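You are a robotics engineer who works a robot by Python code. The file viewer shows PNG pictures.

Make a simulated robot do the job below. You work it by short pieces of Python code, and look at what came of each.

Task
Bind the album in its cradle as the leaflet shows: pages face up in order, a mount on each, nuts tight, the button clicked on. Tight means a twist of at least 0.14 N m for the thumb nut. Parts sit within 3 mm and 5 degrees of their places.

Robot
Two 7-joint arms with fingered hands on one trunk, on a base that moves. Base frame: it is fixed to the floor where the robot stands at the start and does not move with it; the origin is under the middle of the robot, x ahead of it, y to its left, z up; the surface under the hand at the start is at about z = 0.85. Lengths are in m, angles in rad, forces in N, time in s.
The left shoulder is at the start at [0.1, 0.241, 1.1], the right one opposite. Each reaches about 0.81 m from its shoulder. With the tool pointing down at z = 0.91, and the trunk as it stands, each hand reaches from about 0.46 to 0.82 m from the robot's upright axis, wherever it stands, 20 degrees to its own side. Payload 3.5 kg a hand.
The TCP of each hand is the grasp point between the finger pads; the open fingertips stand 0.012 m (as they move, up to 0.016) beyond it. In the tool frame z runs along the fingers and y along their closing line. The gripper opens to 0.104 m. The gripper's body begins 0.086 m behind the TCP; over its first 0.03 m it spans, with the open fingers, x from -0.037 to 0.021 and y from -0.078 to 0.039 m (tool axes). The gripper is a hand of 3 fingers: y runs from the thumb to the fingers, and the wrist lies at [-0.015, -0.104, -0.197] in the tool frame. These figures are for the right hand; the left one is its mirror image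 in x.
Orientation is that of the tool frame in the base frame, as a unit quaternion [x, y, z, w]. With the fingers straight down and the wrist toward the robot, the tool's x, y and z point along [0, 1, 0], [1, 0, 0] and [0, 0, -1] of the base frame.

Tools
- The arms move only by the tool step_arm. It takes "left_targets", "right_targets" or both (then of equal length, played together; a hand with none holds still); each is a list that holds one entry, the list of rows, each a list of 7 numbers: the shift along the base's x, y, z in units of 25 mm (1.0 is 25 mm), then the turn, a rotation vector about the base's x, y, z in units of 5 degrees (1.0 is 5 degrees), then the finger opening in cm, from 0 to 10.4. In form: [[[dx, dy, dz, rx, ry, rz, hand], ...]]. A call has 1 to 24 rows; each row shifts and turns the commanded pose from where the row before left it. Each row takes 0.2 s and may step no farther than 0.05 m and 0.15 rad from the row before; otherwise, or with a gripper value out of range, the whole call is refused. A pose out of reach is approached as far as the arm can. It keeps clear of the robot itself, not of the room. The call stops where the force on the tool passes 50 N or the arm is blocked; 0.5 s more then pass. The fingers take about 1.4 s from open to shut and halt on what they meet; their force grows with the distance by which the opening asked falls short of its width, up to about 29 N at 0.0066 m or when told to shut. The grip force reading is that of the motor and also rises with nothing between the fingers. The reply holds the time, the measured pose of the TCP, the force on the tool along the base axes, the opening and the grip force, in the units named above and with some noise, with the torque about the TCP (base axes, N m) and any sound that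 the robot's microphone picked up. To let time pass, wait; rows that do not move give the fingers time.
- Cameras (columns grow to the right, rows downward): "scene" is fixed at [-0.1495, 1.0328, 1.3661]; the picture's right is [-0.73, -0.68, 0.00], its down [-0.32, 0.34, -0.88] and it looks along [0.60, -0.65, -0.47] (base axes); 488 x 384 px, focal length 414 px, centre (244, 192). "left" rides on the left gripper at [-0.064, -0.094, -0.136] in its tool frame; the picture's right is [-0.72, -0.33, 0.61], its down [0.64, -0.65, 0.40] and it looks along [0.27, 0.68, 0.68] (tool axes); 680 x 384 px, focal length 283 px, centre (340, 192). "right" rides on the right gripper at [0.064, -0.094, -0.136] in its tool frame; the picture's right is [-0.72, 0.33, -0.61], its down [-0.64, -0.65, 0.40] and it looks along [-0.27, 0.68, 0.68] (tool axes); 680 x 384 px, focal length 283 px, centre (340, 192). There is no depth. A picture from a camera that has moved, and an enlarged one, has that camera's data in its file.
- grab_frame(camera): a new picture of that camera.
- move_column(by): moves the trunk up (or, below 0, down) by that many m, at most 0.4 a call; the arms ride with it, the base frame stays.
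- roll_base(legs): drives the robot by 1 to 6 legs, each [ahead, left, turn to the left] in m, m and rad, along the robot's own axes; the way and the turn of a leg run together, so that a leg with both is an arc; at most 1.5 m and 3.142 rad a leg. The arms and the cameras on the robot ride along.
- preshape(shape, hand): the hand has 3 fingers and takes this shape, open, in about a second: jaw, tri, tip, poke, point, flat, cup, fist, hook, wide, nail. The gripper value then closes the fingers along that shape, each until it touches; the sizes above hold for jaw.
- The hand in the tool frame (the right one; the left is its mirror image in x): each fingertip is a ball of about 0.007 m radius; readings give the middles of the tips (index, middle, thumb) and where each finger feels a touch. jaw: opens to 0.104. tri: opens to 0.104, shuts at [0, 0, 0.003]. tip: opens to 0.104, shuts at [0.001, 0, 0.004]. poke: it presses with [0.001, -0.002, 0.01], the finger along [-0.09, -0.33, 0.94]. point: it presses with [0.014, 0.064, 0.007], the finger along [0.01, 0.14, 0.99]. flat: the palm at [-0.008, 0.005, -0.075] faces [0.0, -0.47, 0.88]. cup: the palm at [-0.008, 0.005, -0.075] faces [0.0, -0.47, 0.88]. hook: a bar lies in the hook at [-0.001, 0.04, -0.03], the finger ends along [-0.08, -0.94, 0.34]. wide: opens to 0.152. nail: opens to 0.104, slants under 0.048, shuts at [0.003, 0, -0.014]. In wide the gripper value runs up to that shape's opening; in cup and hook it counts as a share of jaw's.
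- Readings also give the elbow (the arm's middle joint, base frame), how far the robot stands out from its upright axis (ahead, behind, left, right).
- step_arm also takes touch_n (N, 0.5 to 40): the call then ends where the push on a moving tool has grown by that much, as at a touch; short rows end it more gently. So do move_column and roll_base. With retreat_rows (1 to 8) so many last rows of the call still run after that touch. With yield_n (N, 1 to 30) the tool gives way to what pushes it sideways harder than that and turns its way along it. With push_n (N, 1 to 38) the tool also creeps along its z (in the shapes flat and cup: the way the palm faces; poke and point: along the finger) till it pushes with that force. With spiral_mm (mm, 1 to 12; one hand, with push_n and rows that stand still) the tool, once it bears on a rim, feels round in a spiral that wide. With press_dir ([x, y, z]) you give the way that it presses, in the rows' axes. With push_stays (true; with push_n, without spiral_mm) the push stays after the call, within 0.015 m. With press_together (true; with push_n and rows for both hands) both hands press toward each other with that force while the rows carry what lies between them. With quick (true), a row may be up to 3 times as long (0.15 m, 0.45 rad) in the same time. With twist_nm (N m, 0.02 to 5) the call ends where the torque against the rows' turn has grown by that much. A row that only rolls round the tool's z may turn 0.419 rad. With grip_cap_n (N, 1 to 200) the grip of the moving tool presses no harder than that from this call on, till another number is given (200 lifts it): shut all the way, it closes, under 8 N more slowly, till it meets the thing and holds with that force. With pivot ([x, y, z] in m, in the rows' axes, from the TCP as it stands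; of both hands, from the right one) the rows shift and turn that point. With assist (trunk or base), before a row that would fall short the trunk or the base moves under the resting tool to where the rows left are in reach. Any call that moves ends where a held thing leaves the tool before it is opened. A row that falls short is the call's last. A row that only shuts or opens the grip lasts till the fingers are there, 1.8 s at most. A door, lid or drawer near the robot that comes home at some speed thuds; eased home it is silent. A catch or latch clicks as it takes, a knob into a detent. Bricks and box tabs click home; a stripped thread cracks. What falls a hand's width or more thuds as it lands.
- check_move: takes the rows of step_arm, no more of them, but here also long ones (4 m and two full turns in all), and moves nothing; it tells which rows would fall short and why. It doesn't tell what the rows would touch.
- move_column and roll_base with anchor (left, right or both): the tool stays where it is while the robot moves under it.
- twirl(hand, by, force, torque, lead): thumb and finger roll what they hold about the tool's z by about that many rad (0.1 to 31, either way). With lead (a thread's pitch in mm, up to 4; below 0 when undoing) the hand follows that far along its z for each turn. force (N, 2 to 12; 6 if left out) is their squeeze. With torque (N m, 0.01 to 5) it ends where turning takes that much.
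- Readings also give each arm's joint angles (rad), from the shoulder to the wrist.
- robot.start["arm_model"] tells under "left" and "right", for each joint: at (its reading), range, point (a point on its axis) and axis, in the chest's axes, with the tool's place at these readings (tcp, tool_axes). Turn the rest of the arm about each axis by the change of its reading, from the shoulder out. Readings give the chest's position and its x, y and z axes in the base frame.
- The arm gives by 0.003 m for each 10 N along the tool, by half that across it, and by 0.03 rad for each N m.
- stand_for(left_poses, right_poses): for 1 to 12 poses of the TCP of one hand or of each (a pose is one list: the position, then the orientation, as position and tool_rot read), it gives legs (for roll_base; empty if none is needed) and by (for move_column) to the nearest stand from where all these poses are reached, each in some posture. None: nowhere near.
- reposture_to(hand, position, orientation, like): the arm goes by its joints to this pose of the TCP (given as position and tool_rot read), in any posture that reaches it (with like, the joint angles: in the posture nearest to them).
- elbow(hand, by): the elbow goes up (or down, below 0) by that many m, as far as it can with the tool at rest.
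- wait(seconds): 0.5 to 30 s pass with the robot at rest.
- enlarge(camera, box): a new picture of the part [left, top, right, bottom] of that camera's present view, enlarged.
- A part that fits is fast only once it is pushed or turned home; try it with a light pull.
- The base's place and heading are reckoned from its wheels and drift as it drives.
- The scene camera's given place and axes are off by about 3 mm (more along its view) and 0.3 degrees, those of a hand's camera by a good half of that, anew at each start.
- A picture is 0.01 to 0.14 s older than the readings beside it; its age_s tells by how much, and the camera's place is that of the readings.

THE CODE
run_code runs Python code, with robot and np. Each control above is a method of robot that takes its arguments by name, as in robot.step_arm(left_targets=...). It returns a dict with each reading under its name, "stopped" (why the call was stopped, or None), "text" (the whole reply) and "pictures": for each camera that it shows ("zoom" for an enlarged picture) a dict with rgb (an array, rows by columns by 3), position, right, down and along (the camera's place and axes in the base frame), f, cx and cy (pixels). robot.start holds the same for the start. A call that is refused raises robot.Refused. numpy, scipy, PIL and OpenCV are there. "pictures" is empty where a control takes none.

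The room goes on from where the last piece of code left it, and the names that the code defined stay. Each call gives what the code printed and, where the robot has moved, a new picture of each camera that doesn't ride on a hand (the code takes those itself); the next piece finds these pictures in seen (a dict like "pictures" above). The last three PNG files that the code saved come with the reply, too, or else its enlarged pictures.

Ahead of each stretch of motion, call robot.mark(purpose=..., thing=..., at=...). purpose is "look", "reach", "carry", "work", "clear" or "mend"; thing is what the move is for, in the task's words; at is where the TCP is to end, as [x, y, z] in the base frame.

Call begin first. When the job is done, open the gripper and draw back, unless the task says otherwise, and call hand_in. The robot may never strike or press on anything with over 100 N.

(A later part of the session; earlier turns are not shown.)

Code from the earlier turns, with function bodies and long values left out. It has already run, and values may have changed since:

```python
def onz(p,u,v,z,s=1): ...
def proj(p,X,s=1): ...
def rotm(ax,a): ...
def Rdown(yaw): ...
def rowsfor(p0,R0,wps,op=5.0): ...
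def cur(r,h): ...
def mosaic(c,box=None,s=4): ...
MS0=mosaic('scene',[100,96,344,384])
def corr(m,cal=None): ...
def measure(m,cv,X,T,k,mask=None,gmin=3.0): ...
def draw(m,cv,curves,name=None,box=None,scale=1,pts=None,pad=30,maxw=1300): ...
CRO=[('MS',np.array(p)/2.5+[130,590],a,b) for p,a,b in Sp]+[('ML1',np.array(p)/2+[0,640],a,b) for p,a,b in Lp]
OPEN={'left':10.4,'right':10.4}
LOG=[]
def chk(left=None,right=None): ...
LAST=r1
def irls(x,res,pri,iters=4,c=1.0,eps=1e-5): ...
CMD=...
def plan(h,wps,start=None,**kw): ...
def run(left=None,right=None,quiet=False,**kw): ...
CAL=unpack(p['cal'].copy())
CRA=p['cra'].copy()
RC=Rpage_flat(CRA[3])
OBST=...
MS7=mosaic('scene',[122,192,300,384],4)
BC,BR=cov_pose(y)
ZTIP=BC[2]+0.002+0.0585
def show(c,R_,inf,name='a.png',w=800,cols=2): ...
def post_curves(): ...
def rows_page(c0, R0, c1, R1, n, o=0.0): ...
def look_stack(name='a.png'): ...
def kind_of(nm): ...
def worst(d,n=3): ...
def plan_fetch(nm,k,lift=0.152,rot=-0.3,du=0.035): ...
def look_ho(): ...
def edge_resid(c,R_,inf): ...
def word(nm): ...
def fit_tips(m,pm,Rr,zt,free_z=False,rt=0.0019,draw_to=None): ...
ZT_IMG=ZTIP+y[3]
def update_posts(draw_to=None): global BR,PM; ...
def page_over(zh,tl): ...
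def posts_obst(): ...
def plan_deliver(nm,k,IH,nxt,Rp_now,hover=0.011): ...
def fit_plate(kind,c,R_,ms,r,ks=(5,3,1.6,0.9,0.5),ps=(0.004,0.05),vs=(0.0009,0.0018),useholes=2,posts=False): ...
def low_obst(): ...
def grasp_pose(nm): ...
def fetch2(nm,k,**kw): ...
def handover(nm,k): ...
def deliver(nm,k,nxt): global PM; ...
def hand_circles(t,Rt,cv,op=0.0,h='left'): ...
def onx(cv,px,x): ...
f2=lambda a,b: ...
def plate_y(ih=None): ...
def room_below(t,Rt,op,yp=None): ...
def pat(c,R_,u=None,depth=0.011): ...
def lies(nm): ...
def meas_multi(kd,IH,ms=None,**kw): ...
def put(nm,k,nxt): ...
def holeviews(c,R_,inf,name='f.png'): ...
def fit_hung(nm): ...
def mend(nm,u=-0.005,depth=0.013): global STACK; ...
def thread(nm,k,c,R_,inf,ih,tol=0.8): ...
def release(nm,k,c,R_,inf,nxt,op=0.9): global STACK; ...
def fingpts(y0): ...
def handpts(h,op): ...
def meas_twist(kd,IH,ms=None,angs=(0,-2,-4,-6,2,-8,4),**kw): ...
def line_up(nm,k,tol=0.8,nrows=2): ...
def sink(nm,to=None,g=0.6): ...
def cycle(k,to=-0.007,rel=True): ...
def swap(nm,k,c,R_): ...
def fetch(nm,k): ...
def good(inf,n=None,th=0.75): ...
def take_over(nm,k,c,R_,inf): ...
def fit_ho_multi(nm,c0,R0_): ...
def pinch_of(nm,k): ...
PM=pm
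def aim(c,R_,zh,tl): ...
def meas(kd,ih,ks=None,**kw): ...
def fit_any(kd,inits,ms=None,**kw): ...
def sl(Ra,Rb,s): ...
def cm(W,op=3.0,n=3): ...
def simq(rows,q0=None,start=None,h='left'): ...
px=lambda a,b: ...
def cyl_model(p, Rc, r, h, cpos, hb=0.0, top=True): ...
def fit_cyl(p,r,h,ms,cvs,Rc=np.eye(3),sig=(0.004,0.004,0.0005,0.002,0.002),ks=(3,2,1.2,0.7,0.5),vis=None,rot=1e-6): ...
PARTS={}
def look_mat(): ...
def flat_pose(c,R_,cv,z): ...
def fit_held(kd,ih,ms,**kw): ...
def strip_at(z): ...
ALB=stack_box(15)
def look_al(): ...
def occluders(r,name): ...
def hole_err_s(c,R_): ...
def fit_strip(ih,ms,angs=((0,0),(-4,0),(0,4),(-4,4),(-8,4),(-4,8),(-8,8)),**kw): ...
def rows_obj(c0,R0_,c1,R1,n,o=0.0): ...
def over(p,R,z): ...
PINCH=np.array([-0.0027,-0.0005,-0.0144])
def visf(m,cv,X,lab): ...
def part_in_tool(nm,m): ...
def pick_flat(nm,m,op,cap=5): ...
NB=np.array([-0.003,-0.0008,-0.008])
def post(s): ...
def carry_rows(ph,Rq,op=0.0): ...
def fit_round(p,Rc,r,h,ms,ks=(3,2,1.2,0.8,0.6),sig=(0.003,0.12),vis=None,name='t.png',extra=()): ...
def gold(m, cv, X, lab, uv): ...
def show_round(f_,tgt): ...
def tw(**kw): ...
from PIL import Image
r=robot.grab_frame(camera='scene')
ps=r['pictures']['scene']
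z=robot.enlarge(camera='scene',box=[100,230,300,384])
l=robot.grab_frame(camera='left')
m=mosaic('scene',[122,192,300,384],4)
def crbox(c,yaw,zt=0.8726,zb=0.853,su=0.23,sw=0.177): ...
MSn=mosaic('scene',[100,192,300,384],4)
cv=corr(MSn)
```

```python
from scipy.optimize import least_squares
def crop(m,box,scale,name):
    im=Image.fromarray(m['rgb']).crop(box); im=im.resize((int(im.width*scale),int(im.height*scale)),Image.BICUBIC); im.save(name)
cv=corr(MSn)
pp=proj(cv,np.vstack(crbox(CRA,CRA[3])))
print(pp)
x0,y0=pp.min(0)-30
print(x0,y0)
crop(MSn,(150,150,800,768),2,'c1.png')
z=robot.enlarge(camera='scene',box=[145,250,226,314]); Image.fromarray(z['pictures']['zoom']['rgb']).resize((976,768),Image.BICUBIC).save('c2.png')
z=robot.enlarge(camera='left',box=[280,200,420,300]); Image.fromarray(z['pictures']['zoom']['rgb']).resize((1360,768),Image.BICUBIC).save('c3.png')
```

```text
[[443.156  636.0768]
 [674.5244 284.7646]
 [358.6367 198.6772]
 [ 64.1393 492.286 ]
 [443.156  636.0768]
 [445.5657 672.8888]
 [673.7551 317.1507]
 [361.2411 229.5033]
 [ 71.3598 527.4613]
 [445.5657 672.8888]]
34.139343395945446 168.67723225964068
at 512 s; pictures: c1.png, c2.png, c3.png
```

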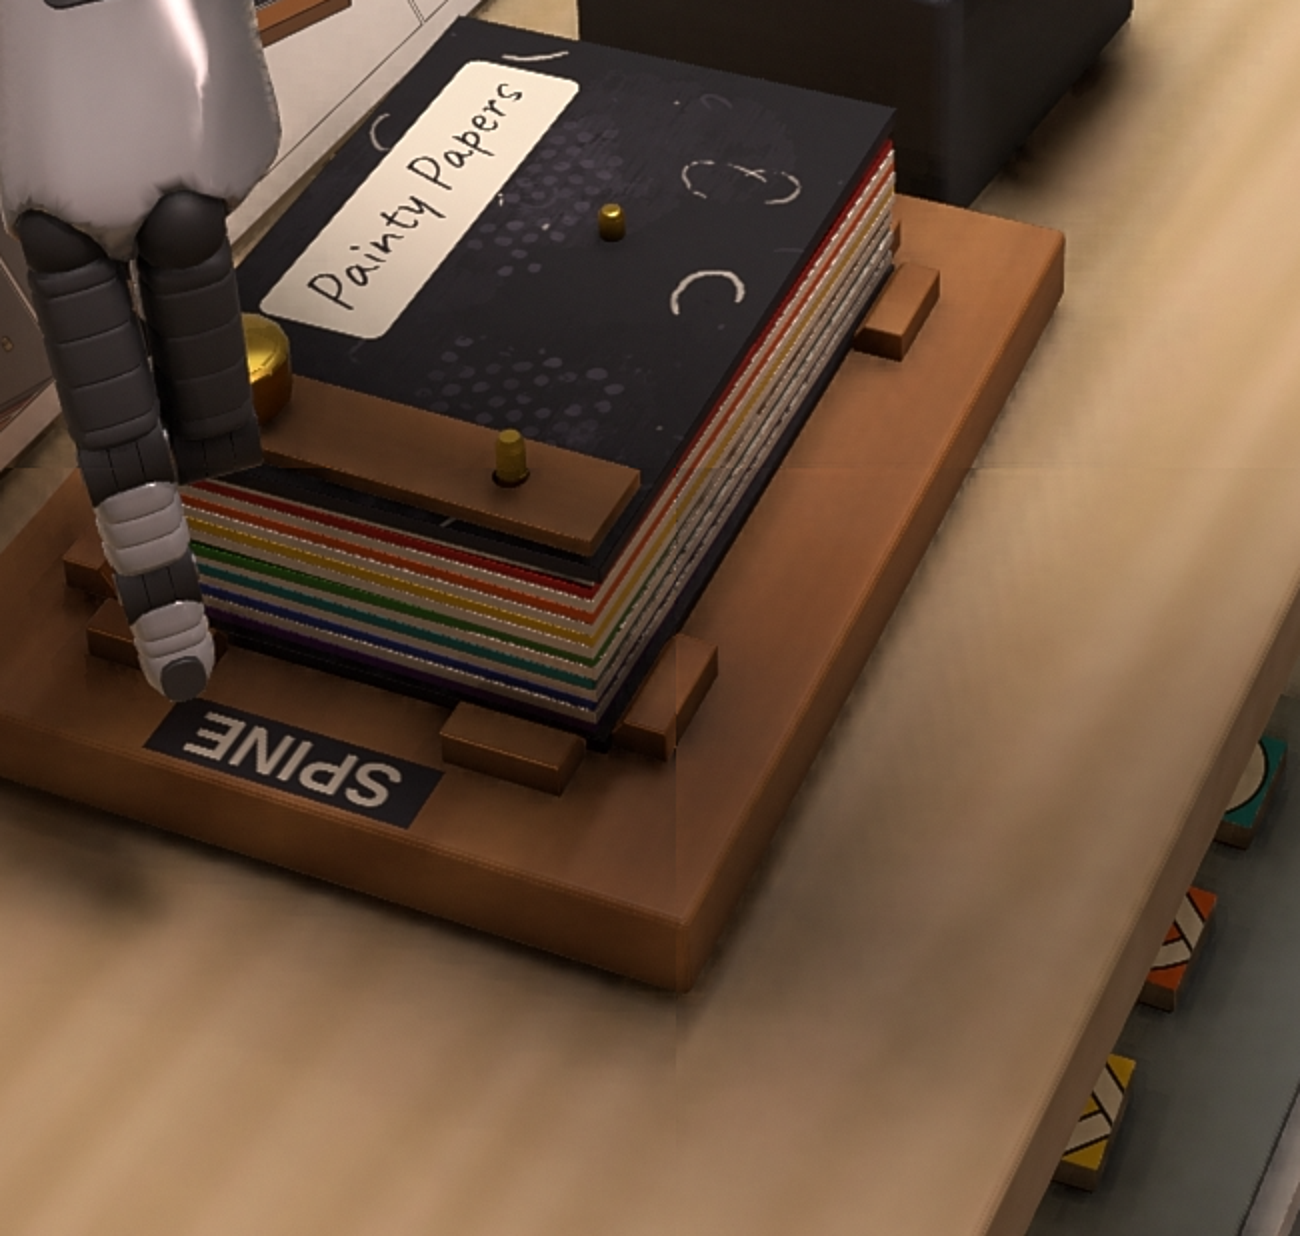

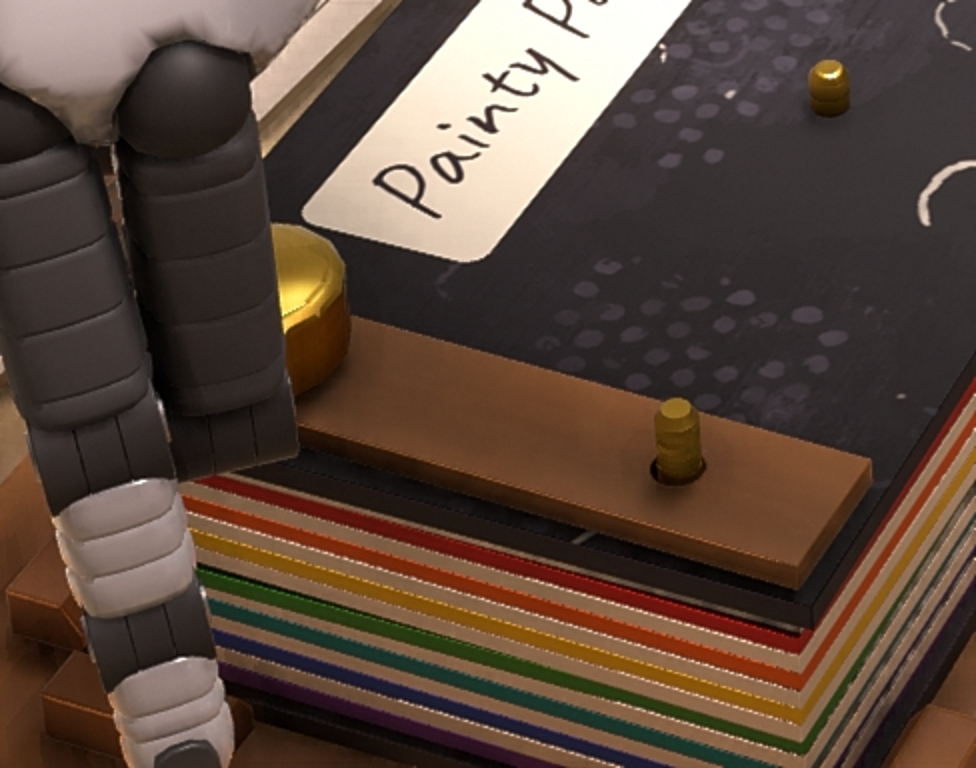

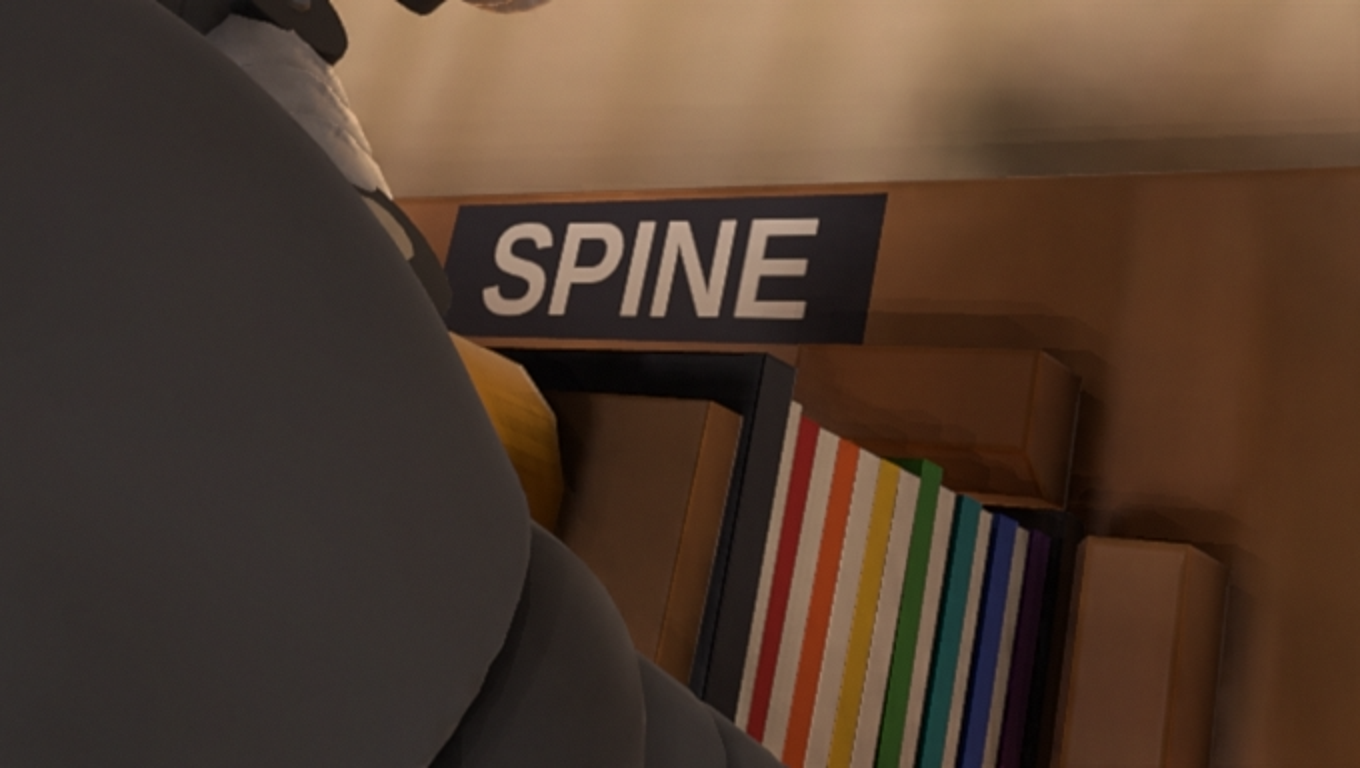

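```python
cv=corr(MSn); cv0=corr(MS0)
pp0=proj(cv0,np.vstack(crbox(CRA,CRA[3]))); ox0,oy0=[int(v) for v in (pp0.min(0)-30)]
ox,oy=34,168
old={'ns':(620,705),'nf':(961,177),'fs':(46,486),'l1':(262,508),'l2':(448,573),'l3':(418,620),'l4':(227,548)}
new={'ns':(690,667),'nf':(972,147),'fs':(93,483),'l2':(506,553),'l3':(481,594),'l4':(282,532)}
A_=[];B_=[]
for k in new:
    a=onz(cv0,old[k][0]/1.5+ox0,old[k][1]/1.5+oy0,0.8726); b=onz(cv,new[k][0]/1.5+ox,new[k][1]/1.5+oy,0.8726)
    print(k,a,b,(b-a)*1000); A_.append(a[:2]);B_.append(b[:2])
A_=np.array(A_);B_=np.array(B_)
def res(x):
    c,s=np.cos(x[2]),np.sin(x[2]); Rz=np.array([[c,-s],[s,c]])
    return ((A_-CRA[:2])@Rz.T+CRA[:2]+x[:2]-B_).ravel()
s=least_squares(res,[0,0,0]); print(s.x[:2]*1000,np.degrees(s.x[2]),res(s.x)*1000)
CRA0=CRA.copy(); CRN=CRA.copy(); CRN[:2]+=s.x[:2]; CRN[3]+=s.x[2]
draw(MSn,cv,crbox(CRN,CRN[3]),name='b_new.png',scale=1.5)
print(OBST['box'])
c,Rb,sz=OBST['box']
P=np.array([c+Rb@(np.array([a,b,-1])*sz/2) for a,b in ((-1,-1),(1,-1),(1,1),(-1,1),(-1,-1))]); Q=P+[0,0,sz[2]]
print(P); print(crbox(CRN,CRN[3])[0])
draw(MSn,cv,[P,Q],name='b_pr.png',scale=1.5)
draw(MS0,cv0,[P,Q],name='b_pr0.png',scale=1.5)
```

```text
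ns [0.1837 0.751  0.8726] [0.1793 0.7311 0.8726] [ -4.4324 -19.8975   0.    ]
nf [0.255  0.5331 0.8726] [0.2624 0.5186 0.8726] [  7.3943 -14.5672   0.    ]
fs [0.354  0.8053 0.8726] [0.3454 0.796  0.8726] [-8.5913 -9.2719  0.    ]
l2 [0.2482 0.7518 0.8726] [0.2422 0.737  0.8726] [ -6.013  -14.7918   0.    ]
l3 [0.2417 0.7672 0.8726] [0.2363 0.7507 0.8726] [ -5.3588 -16.5264   0.    ]
l4 [0.2984 0.7854 0.8726] [0.2923 0.7722 0.8726] [ -6.1984 -13.2578   0.    ]
[ -0.2892 -12.2334] 3.3002786788621674 [-0.3805  0.5526  0.2188 -0.3099  0.3745 -0.3577  1.052  -0.8406 -0.4795  0.4928 -0.7853  0.4629]
(array([0.352, 0.476, 0.89 ]), array([[ 0.2474,  0.9689,  0.    ],
       [-0.9689,  0.2474,  0.    ],
       [ 0.    ,  0.    ,  1.    ]]), array([0.12 , 0.16 , 0.074]))
[[0.2596 0.5143 0.853 ]
 [0.2893 0.3981 0.853 ]
 [0.4444 0.4377 0.853 ]
 [0.4147 0.5539 0.853 ]
 [0.2596 0.5143 0.853 ]]
[[0.1806 0.7322 0.8726]
 [0.2633 0.5176 0.8726]
 [0.4285 0.5813 0.8726]
 [0.3458 0.7959 0.8726]
 [0.1806 0.7322 0.8726]]
at 512 s; pictures: b_new.png, b_pr.png, b_pr0.png
```

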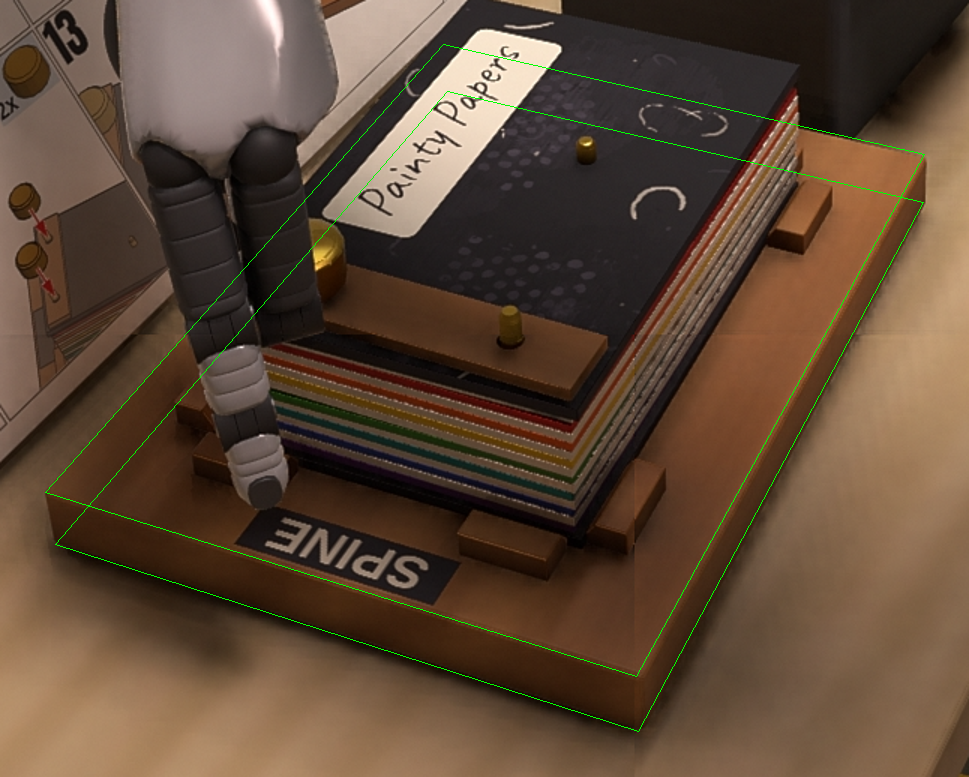

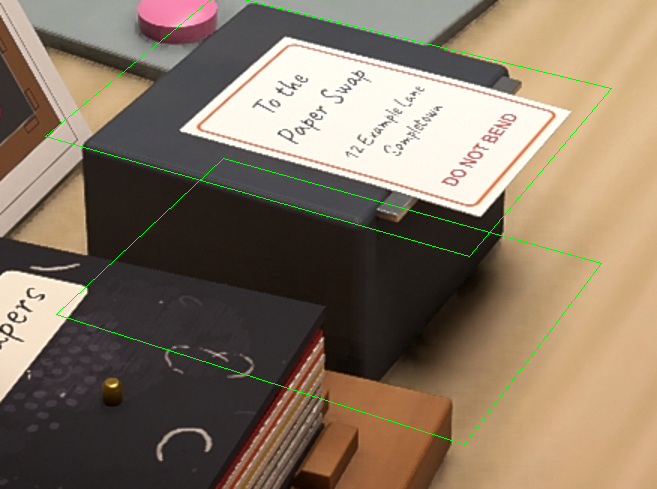

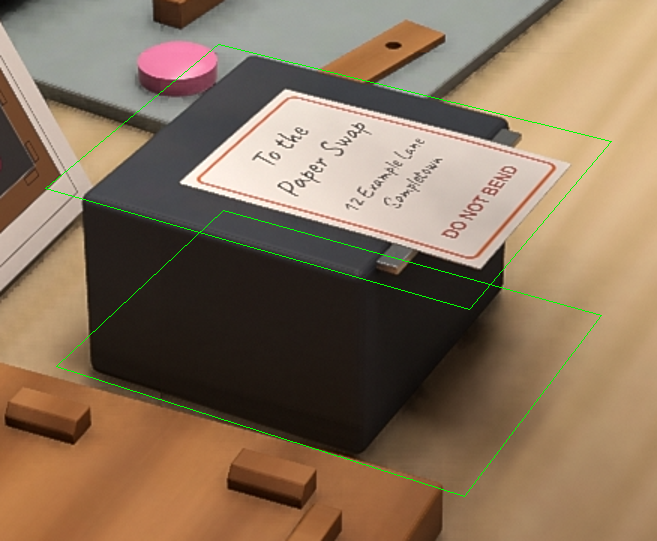

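```python
print(len(LOG), type(LOG[-1]))
for e in LOG[-5:]:
    print(e['text'] if isinstance(e,dict) and 'text' in e else e)
    print('-----')
print(LAST.keys())
print(PARTS)
print(NB,PINCH)
```

```text
0139], [0.0094, -0.0041, -0.0498], [-0.0024, -0.0187, -0.0156]]
left_touch: [[-0.0025, 0.0118, -0.0129], -, [-0.0023, -0.0138, -0.0149]]
left_joint angles: [1.766, -0.066, -1.73, 1.288, -2.124, 1.73, -1.072]
left_elbow: [0.3326, 0.3934, 1.0931]
right_position: [0.5779, -0.0817, 1.066]
right_tool_rot: [0.648, 0.762, 0.0, -0.001]
right_contact_force: [-0.1, 1.0, 0.2]
right_mean force: [0.09, 0.0, 0.11]
right_moment: [0.0, 0.0, 0.01]
right_opening: 0.019
right_finger_force: 0.0
right_shape: jaw
right_fingertips: [[0.0063, 0.0143, 0.0041], [-0.0103, 0.0161, 0.0045], [0.0005, -0.0172, 0.0031]]
right_joint angles: [1.735, 1.127, -0.927, 1.983, 1.274, -1.71, 0.812]
right_elbow: [0.3591, -0.3191, 1.1126]
left joints allow a turn about the tool's z of: [1.745, -0.698]
trunk travel left (down, up): [-0.203, 0.551]
robot x, y, heading: [-0.0043, 0.1084, 0.245]
stands out: [0.625, 0.24, 0.297, 0.577]
chest position: [0.071, 0.129, 1.1075]
chest axes: [[0.9464, 0.2375, -0.2191], [-0.2434, 0.9699, -0.0001], [0.2124, 0.0534, 0.9757]]
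-----
time: 356.4
left_position: [0.3093, 0.7433, 0.934]
left_tool_rot: [0.174, 0.985, -0.001, 0.0]
left_contact_force: [0.3, -0.3, -0.8]
left_moment: [0.02, 0.01, -0.03]
left_opening: 0.0183
left_finger_force: 6.8
left_shape: nail
left_fingertips: [[-0.0031, 0.0155, -0.0139], [0.0085, -0.0031, -0.0583], [-0.0031, -0.0181, -0.0151]]
left_touch: [[-0.0021, 0.0117, -0.011], -, [-0.003, -0.0128, -0.0146]]
left_joint angles: [2.248, 1.578, -1.944, 1.984, -2.173, 1.524, -1.77]
left_elbow: [-0.0171, 0.6661, 1.1106]
right_position: [0.5779, -0.0816, 1.0661]
right_tool_rot: [0.648, 0.762, 0.0, -0.001]
right_contact_force: [0.6, -0.2, -0.3]
right_moment: [0.03, 0.0, 0.01]
right_opening: 0.019
right_finger_force: 0.2
right_shape: jaw
right_fingertips: [[0.0063, 0.0143, 0.0041], [-0.0103, 0.0161, 0.0045], [0.0005, -0.0172, 0.0031]]
right_joint angles: [1.728, 1.129, -0.93, 1.984, 1.271, -1.703, 0.813]
right_elbow: [0.3569, -0.3181, 1.1138]
left joints allow a turn about the tool's z of: [0.873, -2.443]
trunk travel left (down, up): [-0.202, 0.552]
robot x, y, heading: [-0.0043, 0.1084, 0.245]
stands out: [0.574, 0.24, 0.603, 0.577]
chest position: [0.0709, 0.1282, 1.1101]
chest axes: [[0.947, 0.2376, -0.2163], [-0.2434, 0.9699, -0.0002], [0.2098, 0.0528, 0.9763]]
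-----
time: 358.5
left_position: [0.3102, 0.7441, 0.9228]
left_tool_rot: [0.174, 0.985, 0.0, 0.0]
left_contact_force: [-1.5, -0.5, 0.3]
left_moment: [0.01, -0.01, 0.04]
left_opening: 0.0184
left_finger_force: 6.6
left_shape: nail
left_fingertips: [[-0.0031, 0.0155, -0.0139], [0.0085, -0.0031, -0.0583], [-0.0031, -0.0187, -0.0138]]
left_touch: [[-0.0024, 0.011, -0.0122], -, [-0.0018, -0.0134, -0.0141]]
left_joint angles: [2.222, 1.585, -1.957, 1.986, -2.192, 1.492, -1.754]
left_elbow: [-0.0198, 0.6665, 1.1055]
right_position: [0.5779, -0.0819, 1.066]
right_tool_rot: [0.648, 0.762, 0.0, -0.001]
right_contact_force: [-0.7, -0.4, -0.2]
right_moment: [-0.01, 0.0, 0.0]
right_opening: 0.019
right_finger_force: 0.1
right_shape: jaw
right_fingertips: [[0.0063, 0.0143, 0.0041], [-0.0103, 0.0161, 0.0045], [0.0005, -0.0172, 0.0031]]
right_joint angles: [1.726, 1.129, -0.93, 1.984, 1.271, -1.703, 0.813]
right_elbow: [0.3569, -0.3181, 1.1138]
left joints allow a turn about the tool's z of: [0.873, -2.618]
trunk travel left (down, up): [-0.205, 0.549]
robot x, y, heading: [-0.0043, 0.1084, 0.245]
stands out: [0.574, 0.24, 0.603, 0.577]
chest position: [0.0709, 0.128, 1.1101]
chest axes: [[0.947, 0.2376, -0.2163], [-0.2434, 0.9699, 0.0001], [0.2098, 0.0526, 0.9763]]
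stopped in row 8 (left hand): the force on the tool changed by as much as was asked; the commanded pose now lies on the row's line, as far along as the tool got
-----
time: 384.8
left_position: [0.3105, 0.7444, 0.9227]
left_tool_rot: [0.174, 0.985, 0.0, 0.0]
left_contact_force: [-0.5, -0.4, -0.5]
left_moment: [0.02, 0.01, -0.01]
left_opening: 0.0261
left_finger_force: 0.1
left_shape: nail
left_fingertips: [[-0.0033, 0.0196, -0.0141], [0.01, -0.0036, -0.0511], [-0.0017, -0.0208, -0.015]]
left_joint angles: [2.22, 1.581, -1.957, 1.981, -2.192, 1.489, -1.752]
left_elbow: [-0.0169, 0.6669, 1.106]
right_position: [0.578, -0.0818, 1.066]
right_tool_rot: [0.648, 0.762, 0.0, -0.001]
right_contact_force: [0.4, 0.3, 0.8]
right_moment: [0.02, 0.01, 0.01]
right_opening: 0.019
right_finger_force: 0.0
right_shape: jaw
right_fingertips: [[0.0063, 0.0143, 0.0041], [-0.0103, 0.0161, 0.0045], [0.0005, -0.0172, 0.0031]]
right_joint angles: [1.728, 1.129, -0.93, 1.984, 1.271, -1.703, 0.813]
right_elbow: [0.3576, -0.3185, 1.1132]
trunk travel left (down, up): [-0.205, 0.549]
robot x, y, heading: [-0.0043, 0.1084, 0.245]
stands out: [0.574, 0.24, 0.603, 0.577]
chest position: [0.0709, 0.1281, 1.1101]
chest axes: [[0.947, 0.2376, -0.2163], [-0.2434, 0.9699, 0.0], [0.2098, 0.0526, 0.9763]]
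fingers rolled: 6.248
strokes: 13
-----
time: 500.4
left_position: [0.3168, 0.7461, 0.9143]
left_tool_rot: [-0.498, 0.867, 0.017, -0.001]
left_contact_force: [1.9, -1.1, 7.7]
left_mean force: [3.09, -0.48, 6.2]
left_moment: [-0.03, 0.15, 0.02]
left_opening: 0.0953
left_finger_force: 0.0
left_shape: nail
left_fingertips: [[0.0006, 0.0541, 0.0038], [0.0083, -0.0045, -0.0473], [0.0002, -0.0587, 0.0017]]
left_touch: [-, [0.0099, 0.0029, -0.024], -]
left_joint angles: [2.327, 0.993, -2.395, 1.388, -1.573, 1.855, -0.545]
left_elbow: [0.1326, 0.6424, 1.1785]
right_position: [0.5779, -0.0823, 1.066]
right_tool_rot: [0.648, 0.762, 0.001, 0.0]
right_contact_force: [0.6, -0.6, 0.1]
right_mean force: [-0.02, 0.07, -0.11]
right_moment: [-0.02, -0.01, 0.03]
right_opening: 0.019
right_finger_force: 0.1
right_shape: jaw
right_fingertips: [[0.0063, 0.0143, 0.0041], [-0.0103, 0.0161, 0.0045], [0.0005, -0.0172, 0.0031]]
right_joint angles: [1.737, 1.127, -0.925, 1.983, 1.274, -1.712, 0.812]
right_elbow: [0.3602, -0.3174, 1.1109]
trunk travel left (down, up): [-0.202, 0.552]
robot x, y, heading: [-0.0043, 0.1084, 0.245]
stands out: [0.613, 0.24, 0.587, 0.578]
chest position: [0.0711, 0.1284, 1.1082]
chest axes: [[0.9463, 0.2376, -0.2192], [-0.2435, 0.9699, 0.0005], [0.2127, 0.0529, 0.9757]]
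fingers rolled: 13.893
strokes: 25
stopped: the twist at the wrist rose to the torque asked for
-----
dict_keys(['stopped', 'text', 'time', 'left_position', 'left_tool_rot', 'left_contact_force', 'left_mean force', 'left_moment', 'left_opening', 'left_finger_force', 'left_shape', 'left_fingertips', 'left_touch', 'left_joint angles', 'left_elbow', 'right_position', 'right_tool_rot', 'right_contact_force', 'right_mean force', 'right_moment', 'right_opening', 'right_finger_force', 'right_shape', 'right_fingertips', 'right_joint angles', 'right_elbow', 'trunk travel left (down, up)', 'robot x, y, heading', 'stands out', 'chest position', 'chest axes', 'fingers rolled', 'strokes', 'pictures'])
{'nut1': {'p': array([0.6063, 0.2516, 0.8599]), 'r': np.float64(0.012653036213244198), 'h': np.float64(0.010586739897829302), 'R': array([[ 1.,  0., -0.],
       [ 0.,  1.,  0.],
       [ 0., -0.,  1.]]), 'inl': (91, 0.99), 'ims': [<PIL.Image.Image image mode=RGB size=400x383 at 0x7F3382B84F50>, <PIL.Image.Image image mode=RGB size=400x367 at 0x7F3382B879D0>]}, 'nut2': {'p': array([0.5576, 0.2347, 0.8597]), 'r': np.float64(0.012657579432887553), 'h': np.float64(0.010534050529972284), 'R': array([[ 1.,  0., -0.],
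       [ 0.,  1.,  0.],
       [ 0., -0.,  1.]]), 'inl': (90, 0.94), 'ims': [<PIL.Image.Image image mode=RGB size=400x374 at 0x7F3382B862B0>, <PIL.Image.Image image mode=RGB size=400x367 at 0x7F3382B85E50>]}, 'button': {'p': array([0.5269, 0.3795, 0.8598]), 'r': np.float64(0.017006947976988155), 'h': np.float64(0.008168751809925722), 'R': array([[ 1.,  0., -0.],
       [ 0.,  1.,  0.],
       [ 0., -0.,  1.]]), 'inl': (92, 0.95), 'ims': [<PIL.Image.Image image mode=RGB size=400x417 at 0x7F3382B856D0>, <PIL.Image.Image image mode=RGB size=400x333 at 0x7F3382B858B0>]}}
[-0.003  -0.0008 -0.008 ] [-0.0027 -0.0005 -0.0144]
at 512 s; pictures: none, as the robot has not moved
```

```python
cv=corr(MSn)
print('near tip',onz(cv,405.5,367.5,ZTIP), 'hole',onz(cv,405.5,389,0.9249), ZTIP, ZT_IMG)
dy=s.x[2] if hasattr(s,'x') else None
def moved(P):
    c,s_=np.cos(dy),np.sin(dy); Rz=np.array([[c,-s_,0],[s_,c,0],[0,0,1]])
    return (np.array(P)-CRA0[:3])@Rz.T+CRN[:3]
for sg in (-1,1): print(sg,post(sg),moved(post(sg)))
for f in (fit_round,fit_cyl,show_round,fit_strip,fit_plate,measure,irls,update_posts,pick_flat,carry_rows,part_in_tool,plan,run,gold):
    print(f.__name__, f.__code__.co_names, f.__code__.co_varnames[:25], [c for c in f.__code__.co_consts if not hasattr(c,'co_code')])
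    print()
```

```text
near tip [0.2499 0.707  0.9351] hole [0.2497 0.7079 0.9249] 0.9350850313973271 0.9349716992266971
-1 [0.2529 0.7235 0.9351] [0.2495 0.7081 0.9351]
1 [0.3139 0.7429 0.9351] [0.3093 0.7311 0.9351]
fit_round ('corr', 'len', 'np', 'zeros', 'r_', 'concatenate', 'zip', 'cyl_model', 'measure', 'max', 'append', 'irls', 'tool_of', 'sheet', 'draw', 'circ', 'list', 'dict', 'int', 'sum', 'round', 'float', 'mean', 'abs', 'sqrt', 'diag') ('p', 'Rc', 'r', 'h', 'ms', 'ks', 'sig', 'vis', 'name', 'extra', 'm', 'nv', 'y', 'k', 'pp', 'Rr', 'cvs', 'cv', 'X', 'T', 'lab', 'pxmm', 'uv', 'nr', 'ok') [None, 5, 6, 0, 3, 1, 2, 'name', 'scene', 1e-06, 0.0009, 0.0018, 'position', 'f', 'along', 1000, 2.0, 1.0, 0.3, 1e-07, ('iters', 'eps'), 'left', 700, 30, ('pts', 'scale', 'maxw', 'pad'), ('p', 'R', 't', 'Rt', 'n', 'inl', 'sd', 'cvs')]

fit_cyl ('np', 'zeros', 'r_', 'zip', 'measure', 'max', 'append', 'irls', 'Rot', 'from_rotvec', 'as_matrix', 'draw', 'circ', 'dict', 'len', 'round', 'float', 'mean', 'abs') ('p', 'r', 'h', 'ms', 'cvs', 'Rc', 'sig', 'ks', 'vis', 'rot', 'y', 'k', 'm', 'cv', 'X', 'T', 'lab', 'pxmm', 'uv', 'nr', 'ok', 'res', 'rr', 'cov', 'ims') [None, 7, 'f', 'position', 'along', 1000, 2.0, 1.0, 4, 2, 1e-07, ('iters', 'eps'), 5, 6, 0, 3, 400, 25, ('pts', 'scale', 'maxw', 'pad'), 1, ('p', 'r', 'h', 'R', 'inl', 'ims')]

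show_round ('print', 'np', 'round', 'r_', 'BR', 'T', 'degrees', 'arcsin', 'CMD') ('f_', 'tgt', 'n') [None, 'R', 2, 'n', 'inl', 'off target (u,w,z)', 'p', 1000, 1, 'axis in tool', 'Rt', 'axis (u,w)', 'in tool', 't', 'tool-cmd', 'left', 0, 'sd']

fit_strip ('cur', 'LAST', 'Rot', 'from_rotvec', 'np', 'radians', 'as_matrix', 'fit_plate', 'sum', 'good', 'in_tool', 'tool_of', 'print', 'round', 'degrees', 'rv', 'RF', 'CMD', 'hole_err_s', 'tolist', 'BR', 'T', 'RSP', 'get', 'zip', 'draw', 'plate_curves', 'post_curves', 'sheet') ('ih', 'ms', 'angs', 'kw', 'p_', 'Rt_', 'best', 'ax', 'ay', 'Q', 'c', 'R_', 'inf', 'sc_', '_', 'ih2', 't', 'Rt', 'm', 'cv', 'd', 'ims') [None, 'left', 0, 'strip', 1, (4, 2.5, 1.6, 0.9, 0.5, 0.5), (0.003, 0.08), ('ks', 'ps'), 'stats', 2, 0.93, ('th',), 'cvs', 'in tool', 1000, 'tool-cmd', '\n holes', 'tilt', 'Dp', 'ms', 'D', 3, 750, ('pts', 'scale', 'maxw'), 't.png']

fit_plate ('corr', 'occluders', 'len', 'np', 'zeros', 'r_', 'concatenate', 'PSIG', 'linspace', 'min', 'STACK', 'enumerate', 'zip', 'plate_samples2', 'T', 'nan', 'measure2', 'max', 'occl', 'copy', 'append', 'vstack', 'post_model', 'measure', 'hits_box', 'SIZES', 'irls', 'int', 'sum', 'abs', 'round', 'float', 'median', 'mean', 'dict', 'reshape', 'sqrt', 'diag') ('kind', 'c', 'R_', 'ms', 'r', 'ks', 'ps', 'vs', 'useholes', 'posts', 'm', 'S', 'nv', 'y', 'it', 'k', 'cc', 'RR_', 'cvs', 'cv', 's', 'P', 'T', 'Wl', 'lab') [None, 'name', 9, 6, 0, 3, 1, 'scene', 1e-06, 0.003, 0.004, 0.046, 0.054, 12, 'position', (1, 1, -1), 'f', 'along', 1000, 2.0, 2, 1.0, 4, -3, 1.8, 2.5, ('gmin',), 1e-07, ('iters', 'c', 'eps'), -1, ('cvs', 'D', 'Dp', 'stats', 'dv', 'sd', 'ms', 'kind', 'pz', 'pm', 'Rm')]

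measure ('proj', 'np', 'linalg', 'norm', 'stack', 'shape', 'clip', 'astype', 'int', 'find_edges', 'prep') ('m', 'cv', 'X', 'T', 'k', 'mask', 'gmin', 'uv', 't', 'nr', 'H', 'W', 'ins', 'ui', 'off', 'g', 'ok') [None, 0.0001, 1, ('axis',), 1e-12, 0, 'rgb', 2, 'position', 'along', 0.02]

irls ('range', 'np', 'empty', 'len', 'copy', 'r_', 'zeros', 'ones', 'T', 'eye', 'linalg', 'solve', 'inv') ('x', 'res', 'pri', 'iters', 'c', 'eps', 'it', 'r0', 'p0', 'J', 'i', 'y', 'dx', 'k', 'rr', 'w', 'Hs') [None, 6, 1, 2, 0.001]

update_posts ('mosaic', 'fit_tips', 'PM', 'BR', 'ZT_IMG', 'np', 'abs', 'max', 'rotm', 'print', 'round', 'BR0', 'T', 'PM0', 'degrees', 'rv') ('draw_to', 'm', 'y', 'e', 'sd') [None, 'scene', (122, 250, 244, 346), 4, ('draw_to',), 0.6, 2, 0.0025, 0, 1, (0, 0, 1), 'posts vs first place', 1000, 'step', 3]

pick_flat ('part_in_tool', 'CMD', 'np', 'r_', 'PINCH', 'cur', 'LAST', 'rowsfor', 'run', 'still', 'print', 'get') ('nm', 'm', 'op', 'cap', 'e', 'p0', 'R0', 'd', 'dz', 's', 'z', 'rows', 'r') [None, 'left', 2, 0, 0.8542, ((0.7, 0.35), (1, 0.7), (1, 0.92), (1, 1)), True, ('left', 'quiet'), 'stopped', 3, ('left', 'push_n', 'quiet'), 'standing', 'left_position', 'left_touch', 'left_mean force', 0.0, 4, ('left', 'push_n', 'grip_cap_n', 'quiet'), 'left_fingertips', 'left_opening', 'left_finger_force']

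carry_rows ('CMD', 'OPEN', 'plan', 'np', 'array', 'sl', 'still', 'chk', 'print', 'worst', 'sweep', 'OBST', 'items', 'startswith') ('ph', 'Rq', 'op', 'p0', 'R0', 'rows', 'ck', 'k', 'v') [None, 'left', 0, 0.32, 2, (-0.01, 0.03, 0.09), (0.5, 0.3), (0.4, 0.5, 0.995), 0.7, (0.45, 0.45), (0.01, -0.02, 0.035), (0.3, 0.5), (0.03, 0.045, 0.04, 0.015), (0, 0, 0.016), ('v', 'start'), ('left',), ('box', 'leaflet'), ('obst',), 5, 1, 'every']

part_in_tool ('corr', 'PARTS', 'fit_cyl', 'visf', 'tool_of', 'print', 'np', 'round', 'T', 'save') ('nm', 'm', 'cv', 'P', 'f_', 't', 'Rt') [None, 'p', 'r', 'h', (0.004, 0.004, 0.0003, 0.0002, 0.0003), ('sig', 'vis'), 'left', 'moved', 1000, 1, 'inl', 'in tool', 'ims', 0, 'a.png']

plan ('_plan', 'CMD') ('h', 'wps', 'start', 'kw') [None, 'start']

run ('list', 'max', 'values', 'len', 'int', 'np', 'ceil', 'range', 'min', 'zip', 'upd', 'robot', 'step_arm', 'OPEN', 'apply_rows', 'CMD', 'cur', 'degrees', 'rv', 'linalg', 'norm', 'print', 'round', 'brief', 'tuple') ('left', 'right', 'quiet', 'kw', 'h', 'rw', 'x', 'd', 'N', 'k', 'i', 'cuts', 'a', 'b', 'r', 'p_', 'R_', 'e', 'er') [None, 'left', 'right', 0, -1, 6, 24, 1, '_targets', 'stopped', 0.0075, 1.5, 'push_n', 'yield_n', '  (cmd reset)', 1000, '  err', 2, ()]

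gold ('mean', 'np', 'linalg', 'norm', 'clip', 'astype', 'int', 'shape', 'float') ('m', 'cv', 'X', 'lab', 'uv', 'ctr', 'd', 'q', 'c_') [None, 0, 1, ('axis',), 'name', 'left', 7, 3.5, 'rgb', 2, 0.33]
at 512 s; pictures: none, as the robot has not moved
```

```python
# new album frame
PM_old,BR_old,BC_old=PM.copy(),BR.copy(),BC.copy()
Rz=rotm(np.array([0,0,1.]),dy) if rotm.__code__.co_argcount==2 else None
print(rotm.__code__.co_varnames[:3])
c_,s_=np.cos(dy),np.sin(dy); Rz=np.array([[c_,-s_,0],[s_,c_,0],[0,0,1]])
PM=moved(PM_old); BC=moved(BC_old); BR=Rz@BR_old; RC=Rz@RC; CRA=CRN.copy()
OBST['cradle']=(np.r_[CRA[:2],0.8626],RC,OBST['cradle'][2])
print(post(-1),post(1))
p0,R0c=cur(LAST,'left'); CMD['left']=(p0.copy(),R0c.copy()); print(type(CMD['left']),OPEN)
Rq=Rdown(np.radians(150)) if abs(Rdown(np.radians(150))[0,1]+0.866)<0.01 else Rdown(150)
print(Rq, R0c)
nutp=post(1); tgt=np.r_[nutp[:2]-(Rq@PINCH)[:2],0.938]
print(tgt)
rows=rowsfor(p0,R0c,[(p0+[0,0,0.005],R0c),(p0+[0,0,0.014],R0c),(p0+[-0.001,-0.002,0.023],Rq),(0.5*(p0+tgt)*[1,1,0]+[0,0,0.941],Rq),(tgt+[0,0,0.002],Rq),(tgt,Rq),(tgt,Rq)],op=9.5)
rows=np.array(rows); rows[:,6]=[9.5,9.5,9.0,7.0,5.0,4.0,4.0]
print(rows.round(2)); print(chk(left=rows.tolist()))
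```

```text
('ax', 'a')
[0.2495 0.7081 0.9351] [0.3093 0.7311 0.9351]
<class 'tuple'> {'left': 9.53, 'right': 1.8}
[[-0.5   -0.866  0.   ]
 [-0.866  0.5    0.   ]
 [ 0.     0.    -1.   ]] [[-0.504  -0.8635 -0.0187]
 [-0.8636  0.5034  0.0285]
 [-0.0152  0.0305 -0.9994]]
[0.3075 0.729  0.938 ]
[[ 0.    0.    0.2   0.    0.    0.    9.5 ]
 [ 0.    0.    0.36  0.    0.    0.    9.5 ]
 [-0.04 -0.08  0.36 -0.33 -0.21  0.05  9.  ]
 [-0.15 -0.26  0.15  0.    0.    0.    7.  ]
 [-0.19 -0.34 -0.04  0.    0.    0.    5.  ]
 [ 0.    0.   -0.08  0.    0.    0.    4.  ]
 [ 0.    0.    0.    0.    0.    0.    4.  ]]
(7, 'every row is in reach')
at 514 s; pictures: scene
```

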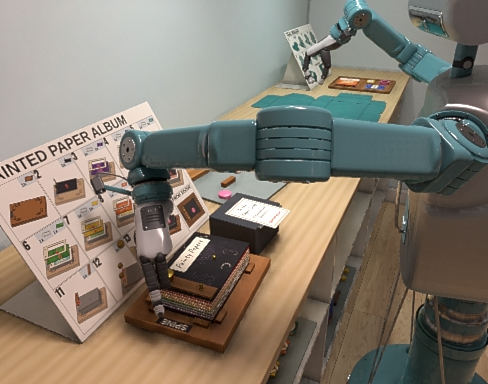

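```python
robot.mark(purpose='mend',thing='first thumb nut',at=[float(v) for v in tgt])
r=run(left=rows.tolist())
print(LAST['left_fingertips'],LAST.get('left_touch'))
ms=[mosaic('left',[255,96,510,384],4),mosaic('scene',[122,192,300,384],4)]
Image.fromarray(ms[0]['rgb']).save('a.png'); Image.fromarray(ms[1]['rgb']).save('b.png')
```

```text
err left [ 1.   0.1 -0.8] [-0.1  -0.06 -0.16]
t=515.8 stopped=None
 left p=[0.3085, 0.7291, 0.9372] F=[0.4, -0.7, 0.8] M=[0.04, 0.0, 0.0] op=0.0429 gf=5.9 q=[2.4, 1.04, -2.37, 1.48, -1.55, 1.93, -0.52]
   left joints allow a turn about the tool's z of=[2.269, -3.665] 
 left joints allow a turn about the tool's z of: [2.269, -3.665]
[[-0.001, 0.0294, -0.0137], [0.0083, -0.0045, -0.0473], [-0.0009, -0.0265, -0.0147]] None
at 516 s; pictures: scene, a.png, b.png
```

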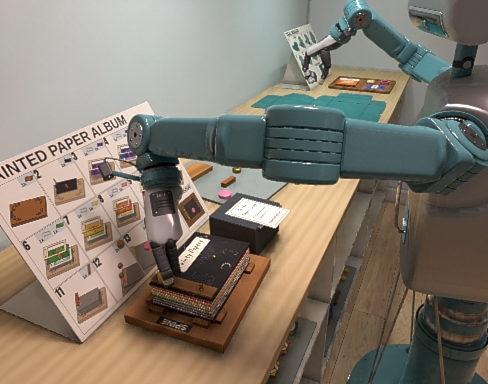

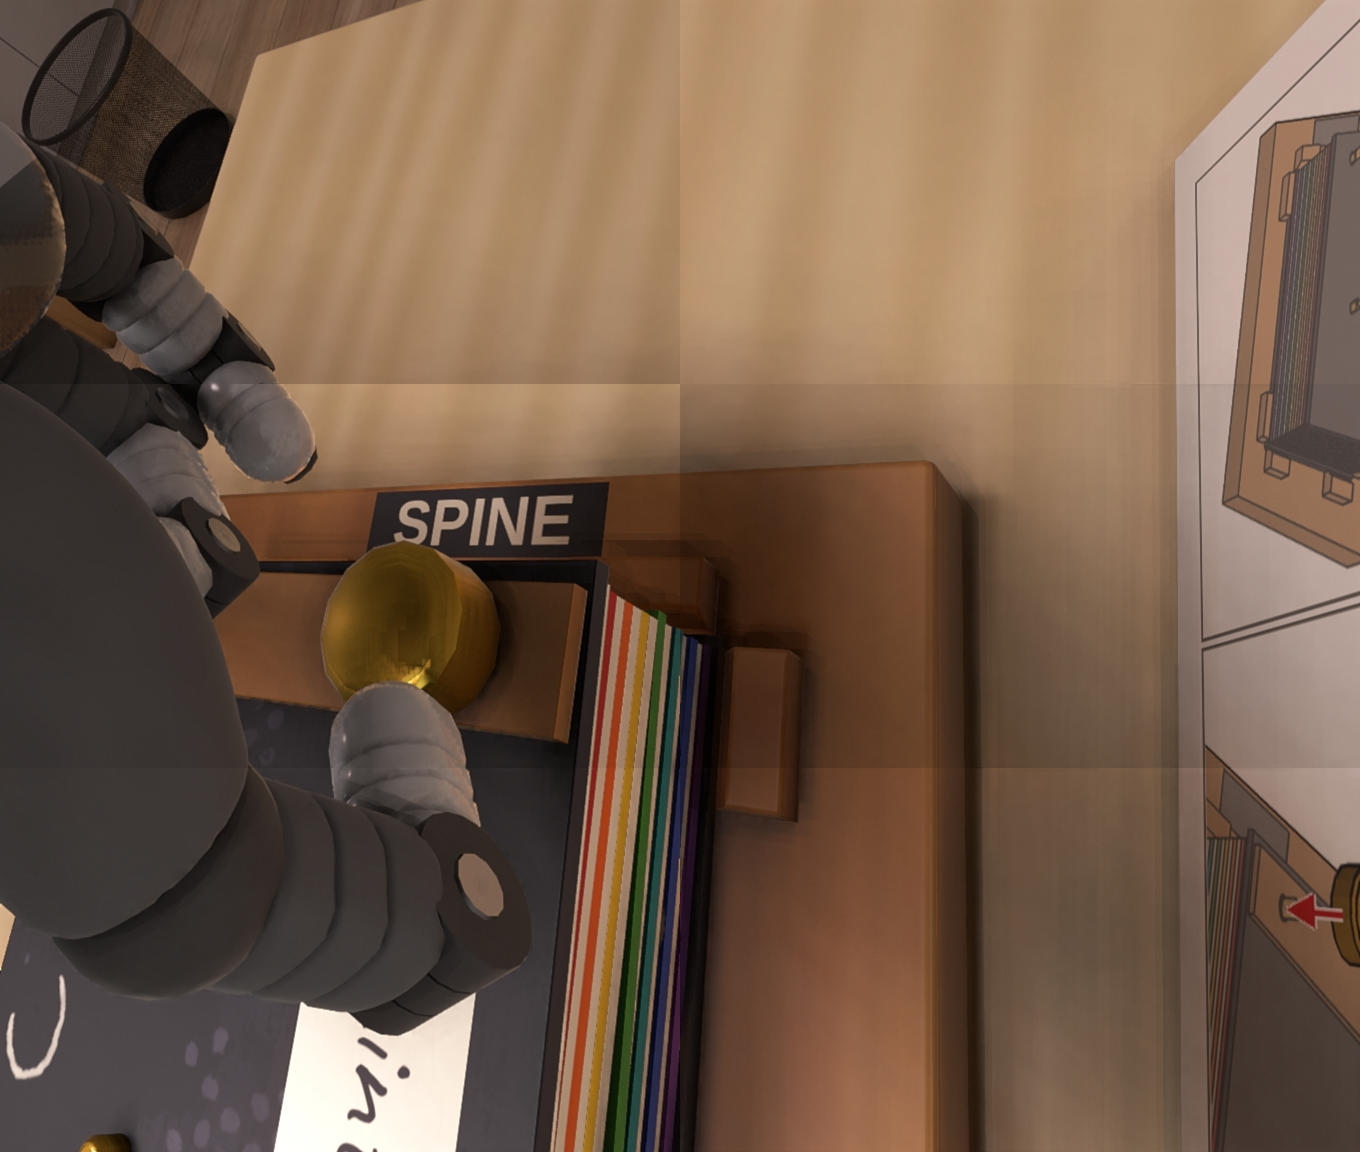

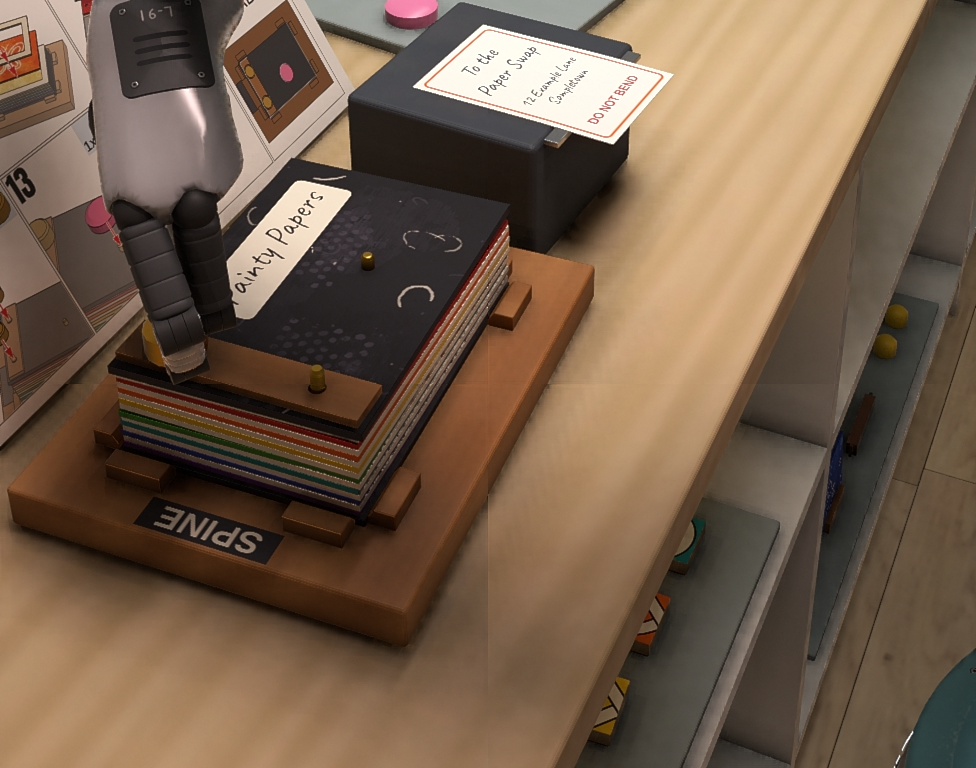

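```python
P=PARTS['nut2']
f_=fit_round(np.r_[post(1)[:2],0.9255],np.eye(3),P['r'],P['h'],ms+[MSn],sig=(0.003,0.005),vis=gold,name='t.png')
show_round(f_,post(1))
print(f_['p'])
```

```text
[31, 14, 14] 0.88 off target (u,w,z) [ 0.8  0.6 -8.6] axis in tool [-0.1  0. ] axis (u,w) [-0.  0.] in tool [-0.1 -3.   9.3] tool-cmd [-0.   3.  -2.2] sd [0.6 0.4 0.6 4.9 4.9]
[0.3101 0.7305 0.9265]
at 516 s; pictures: t.png
```

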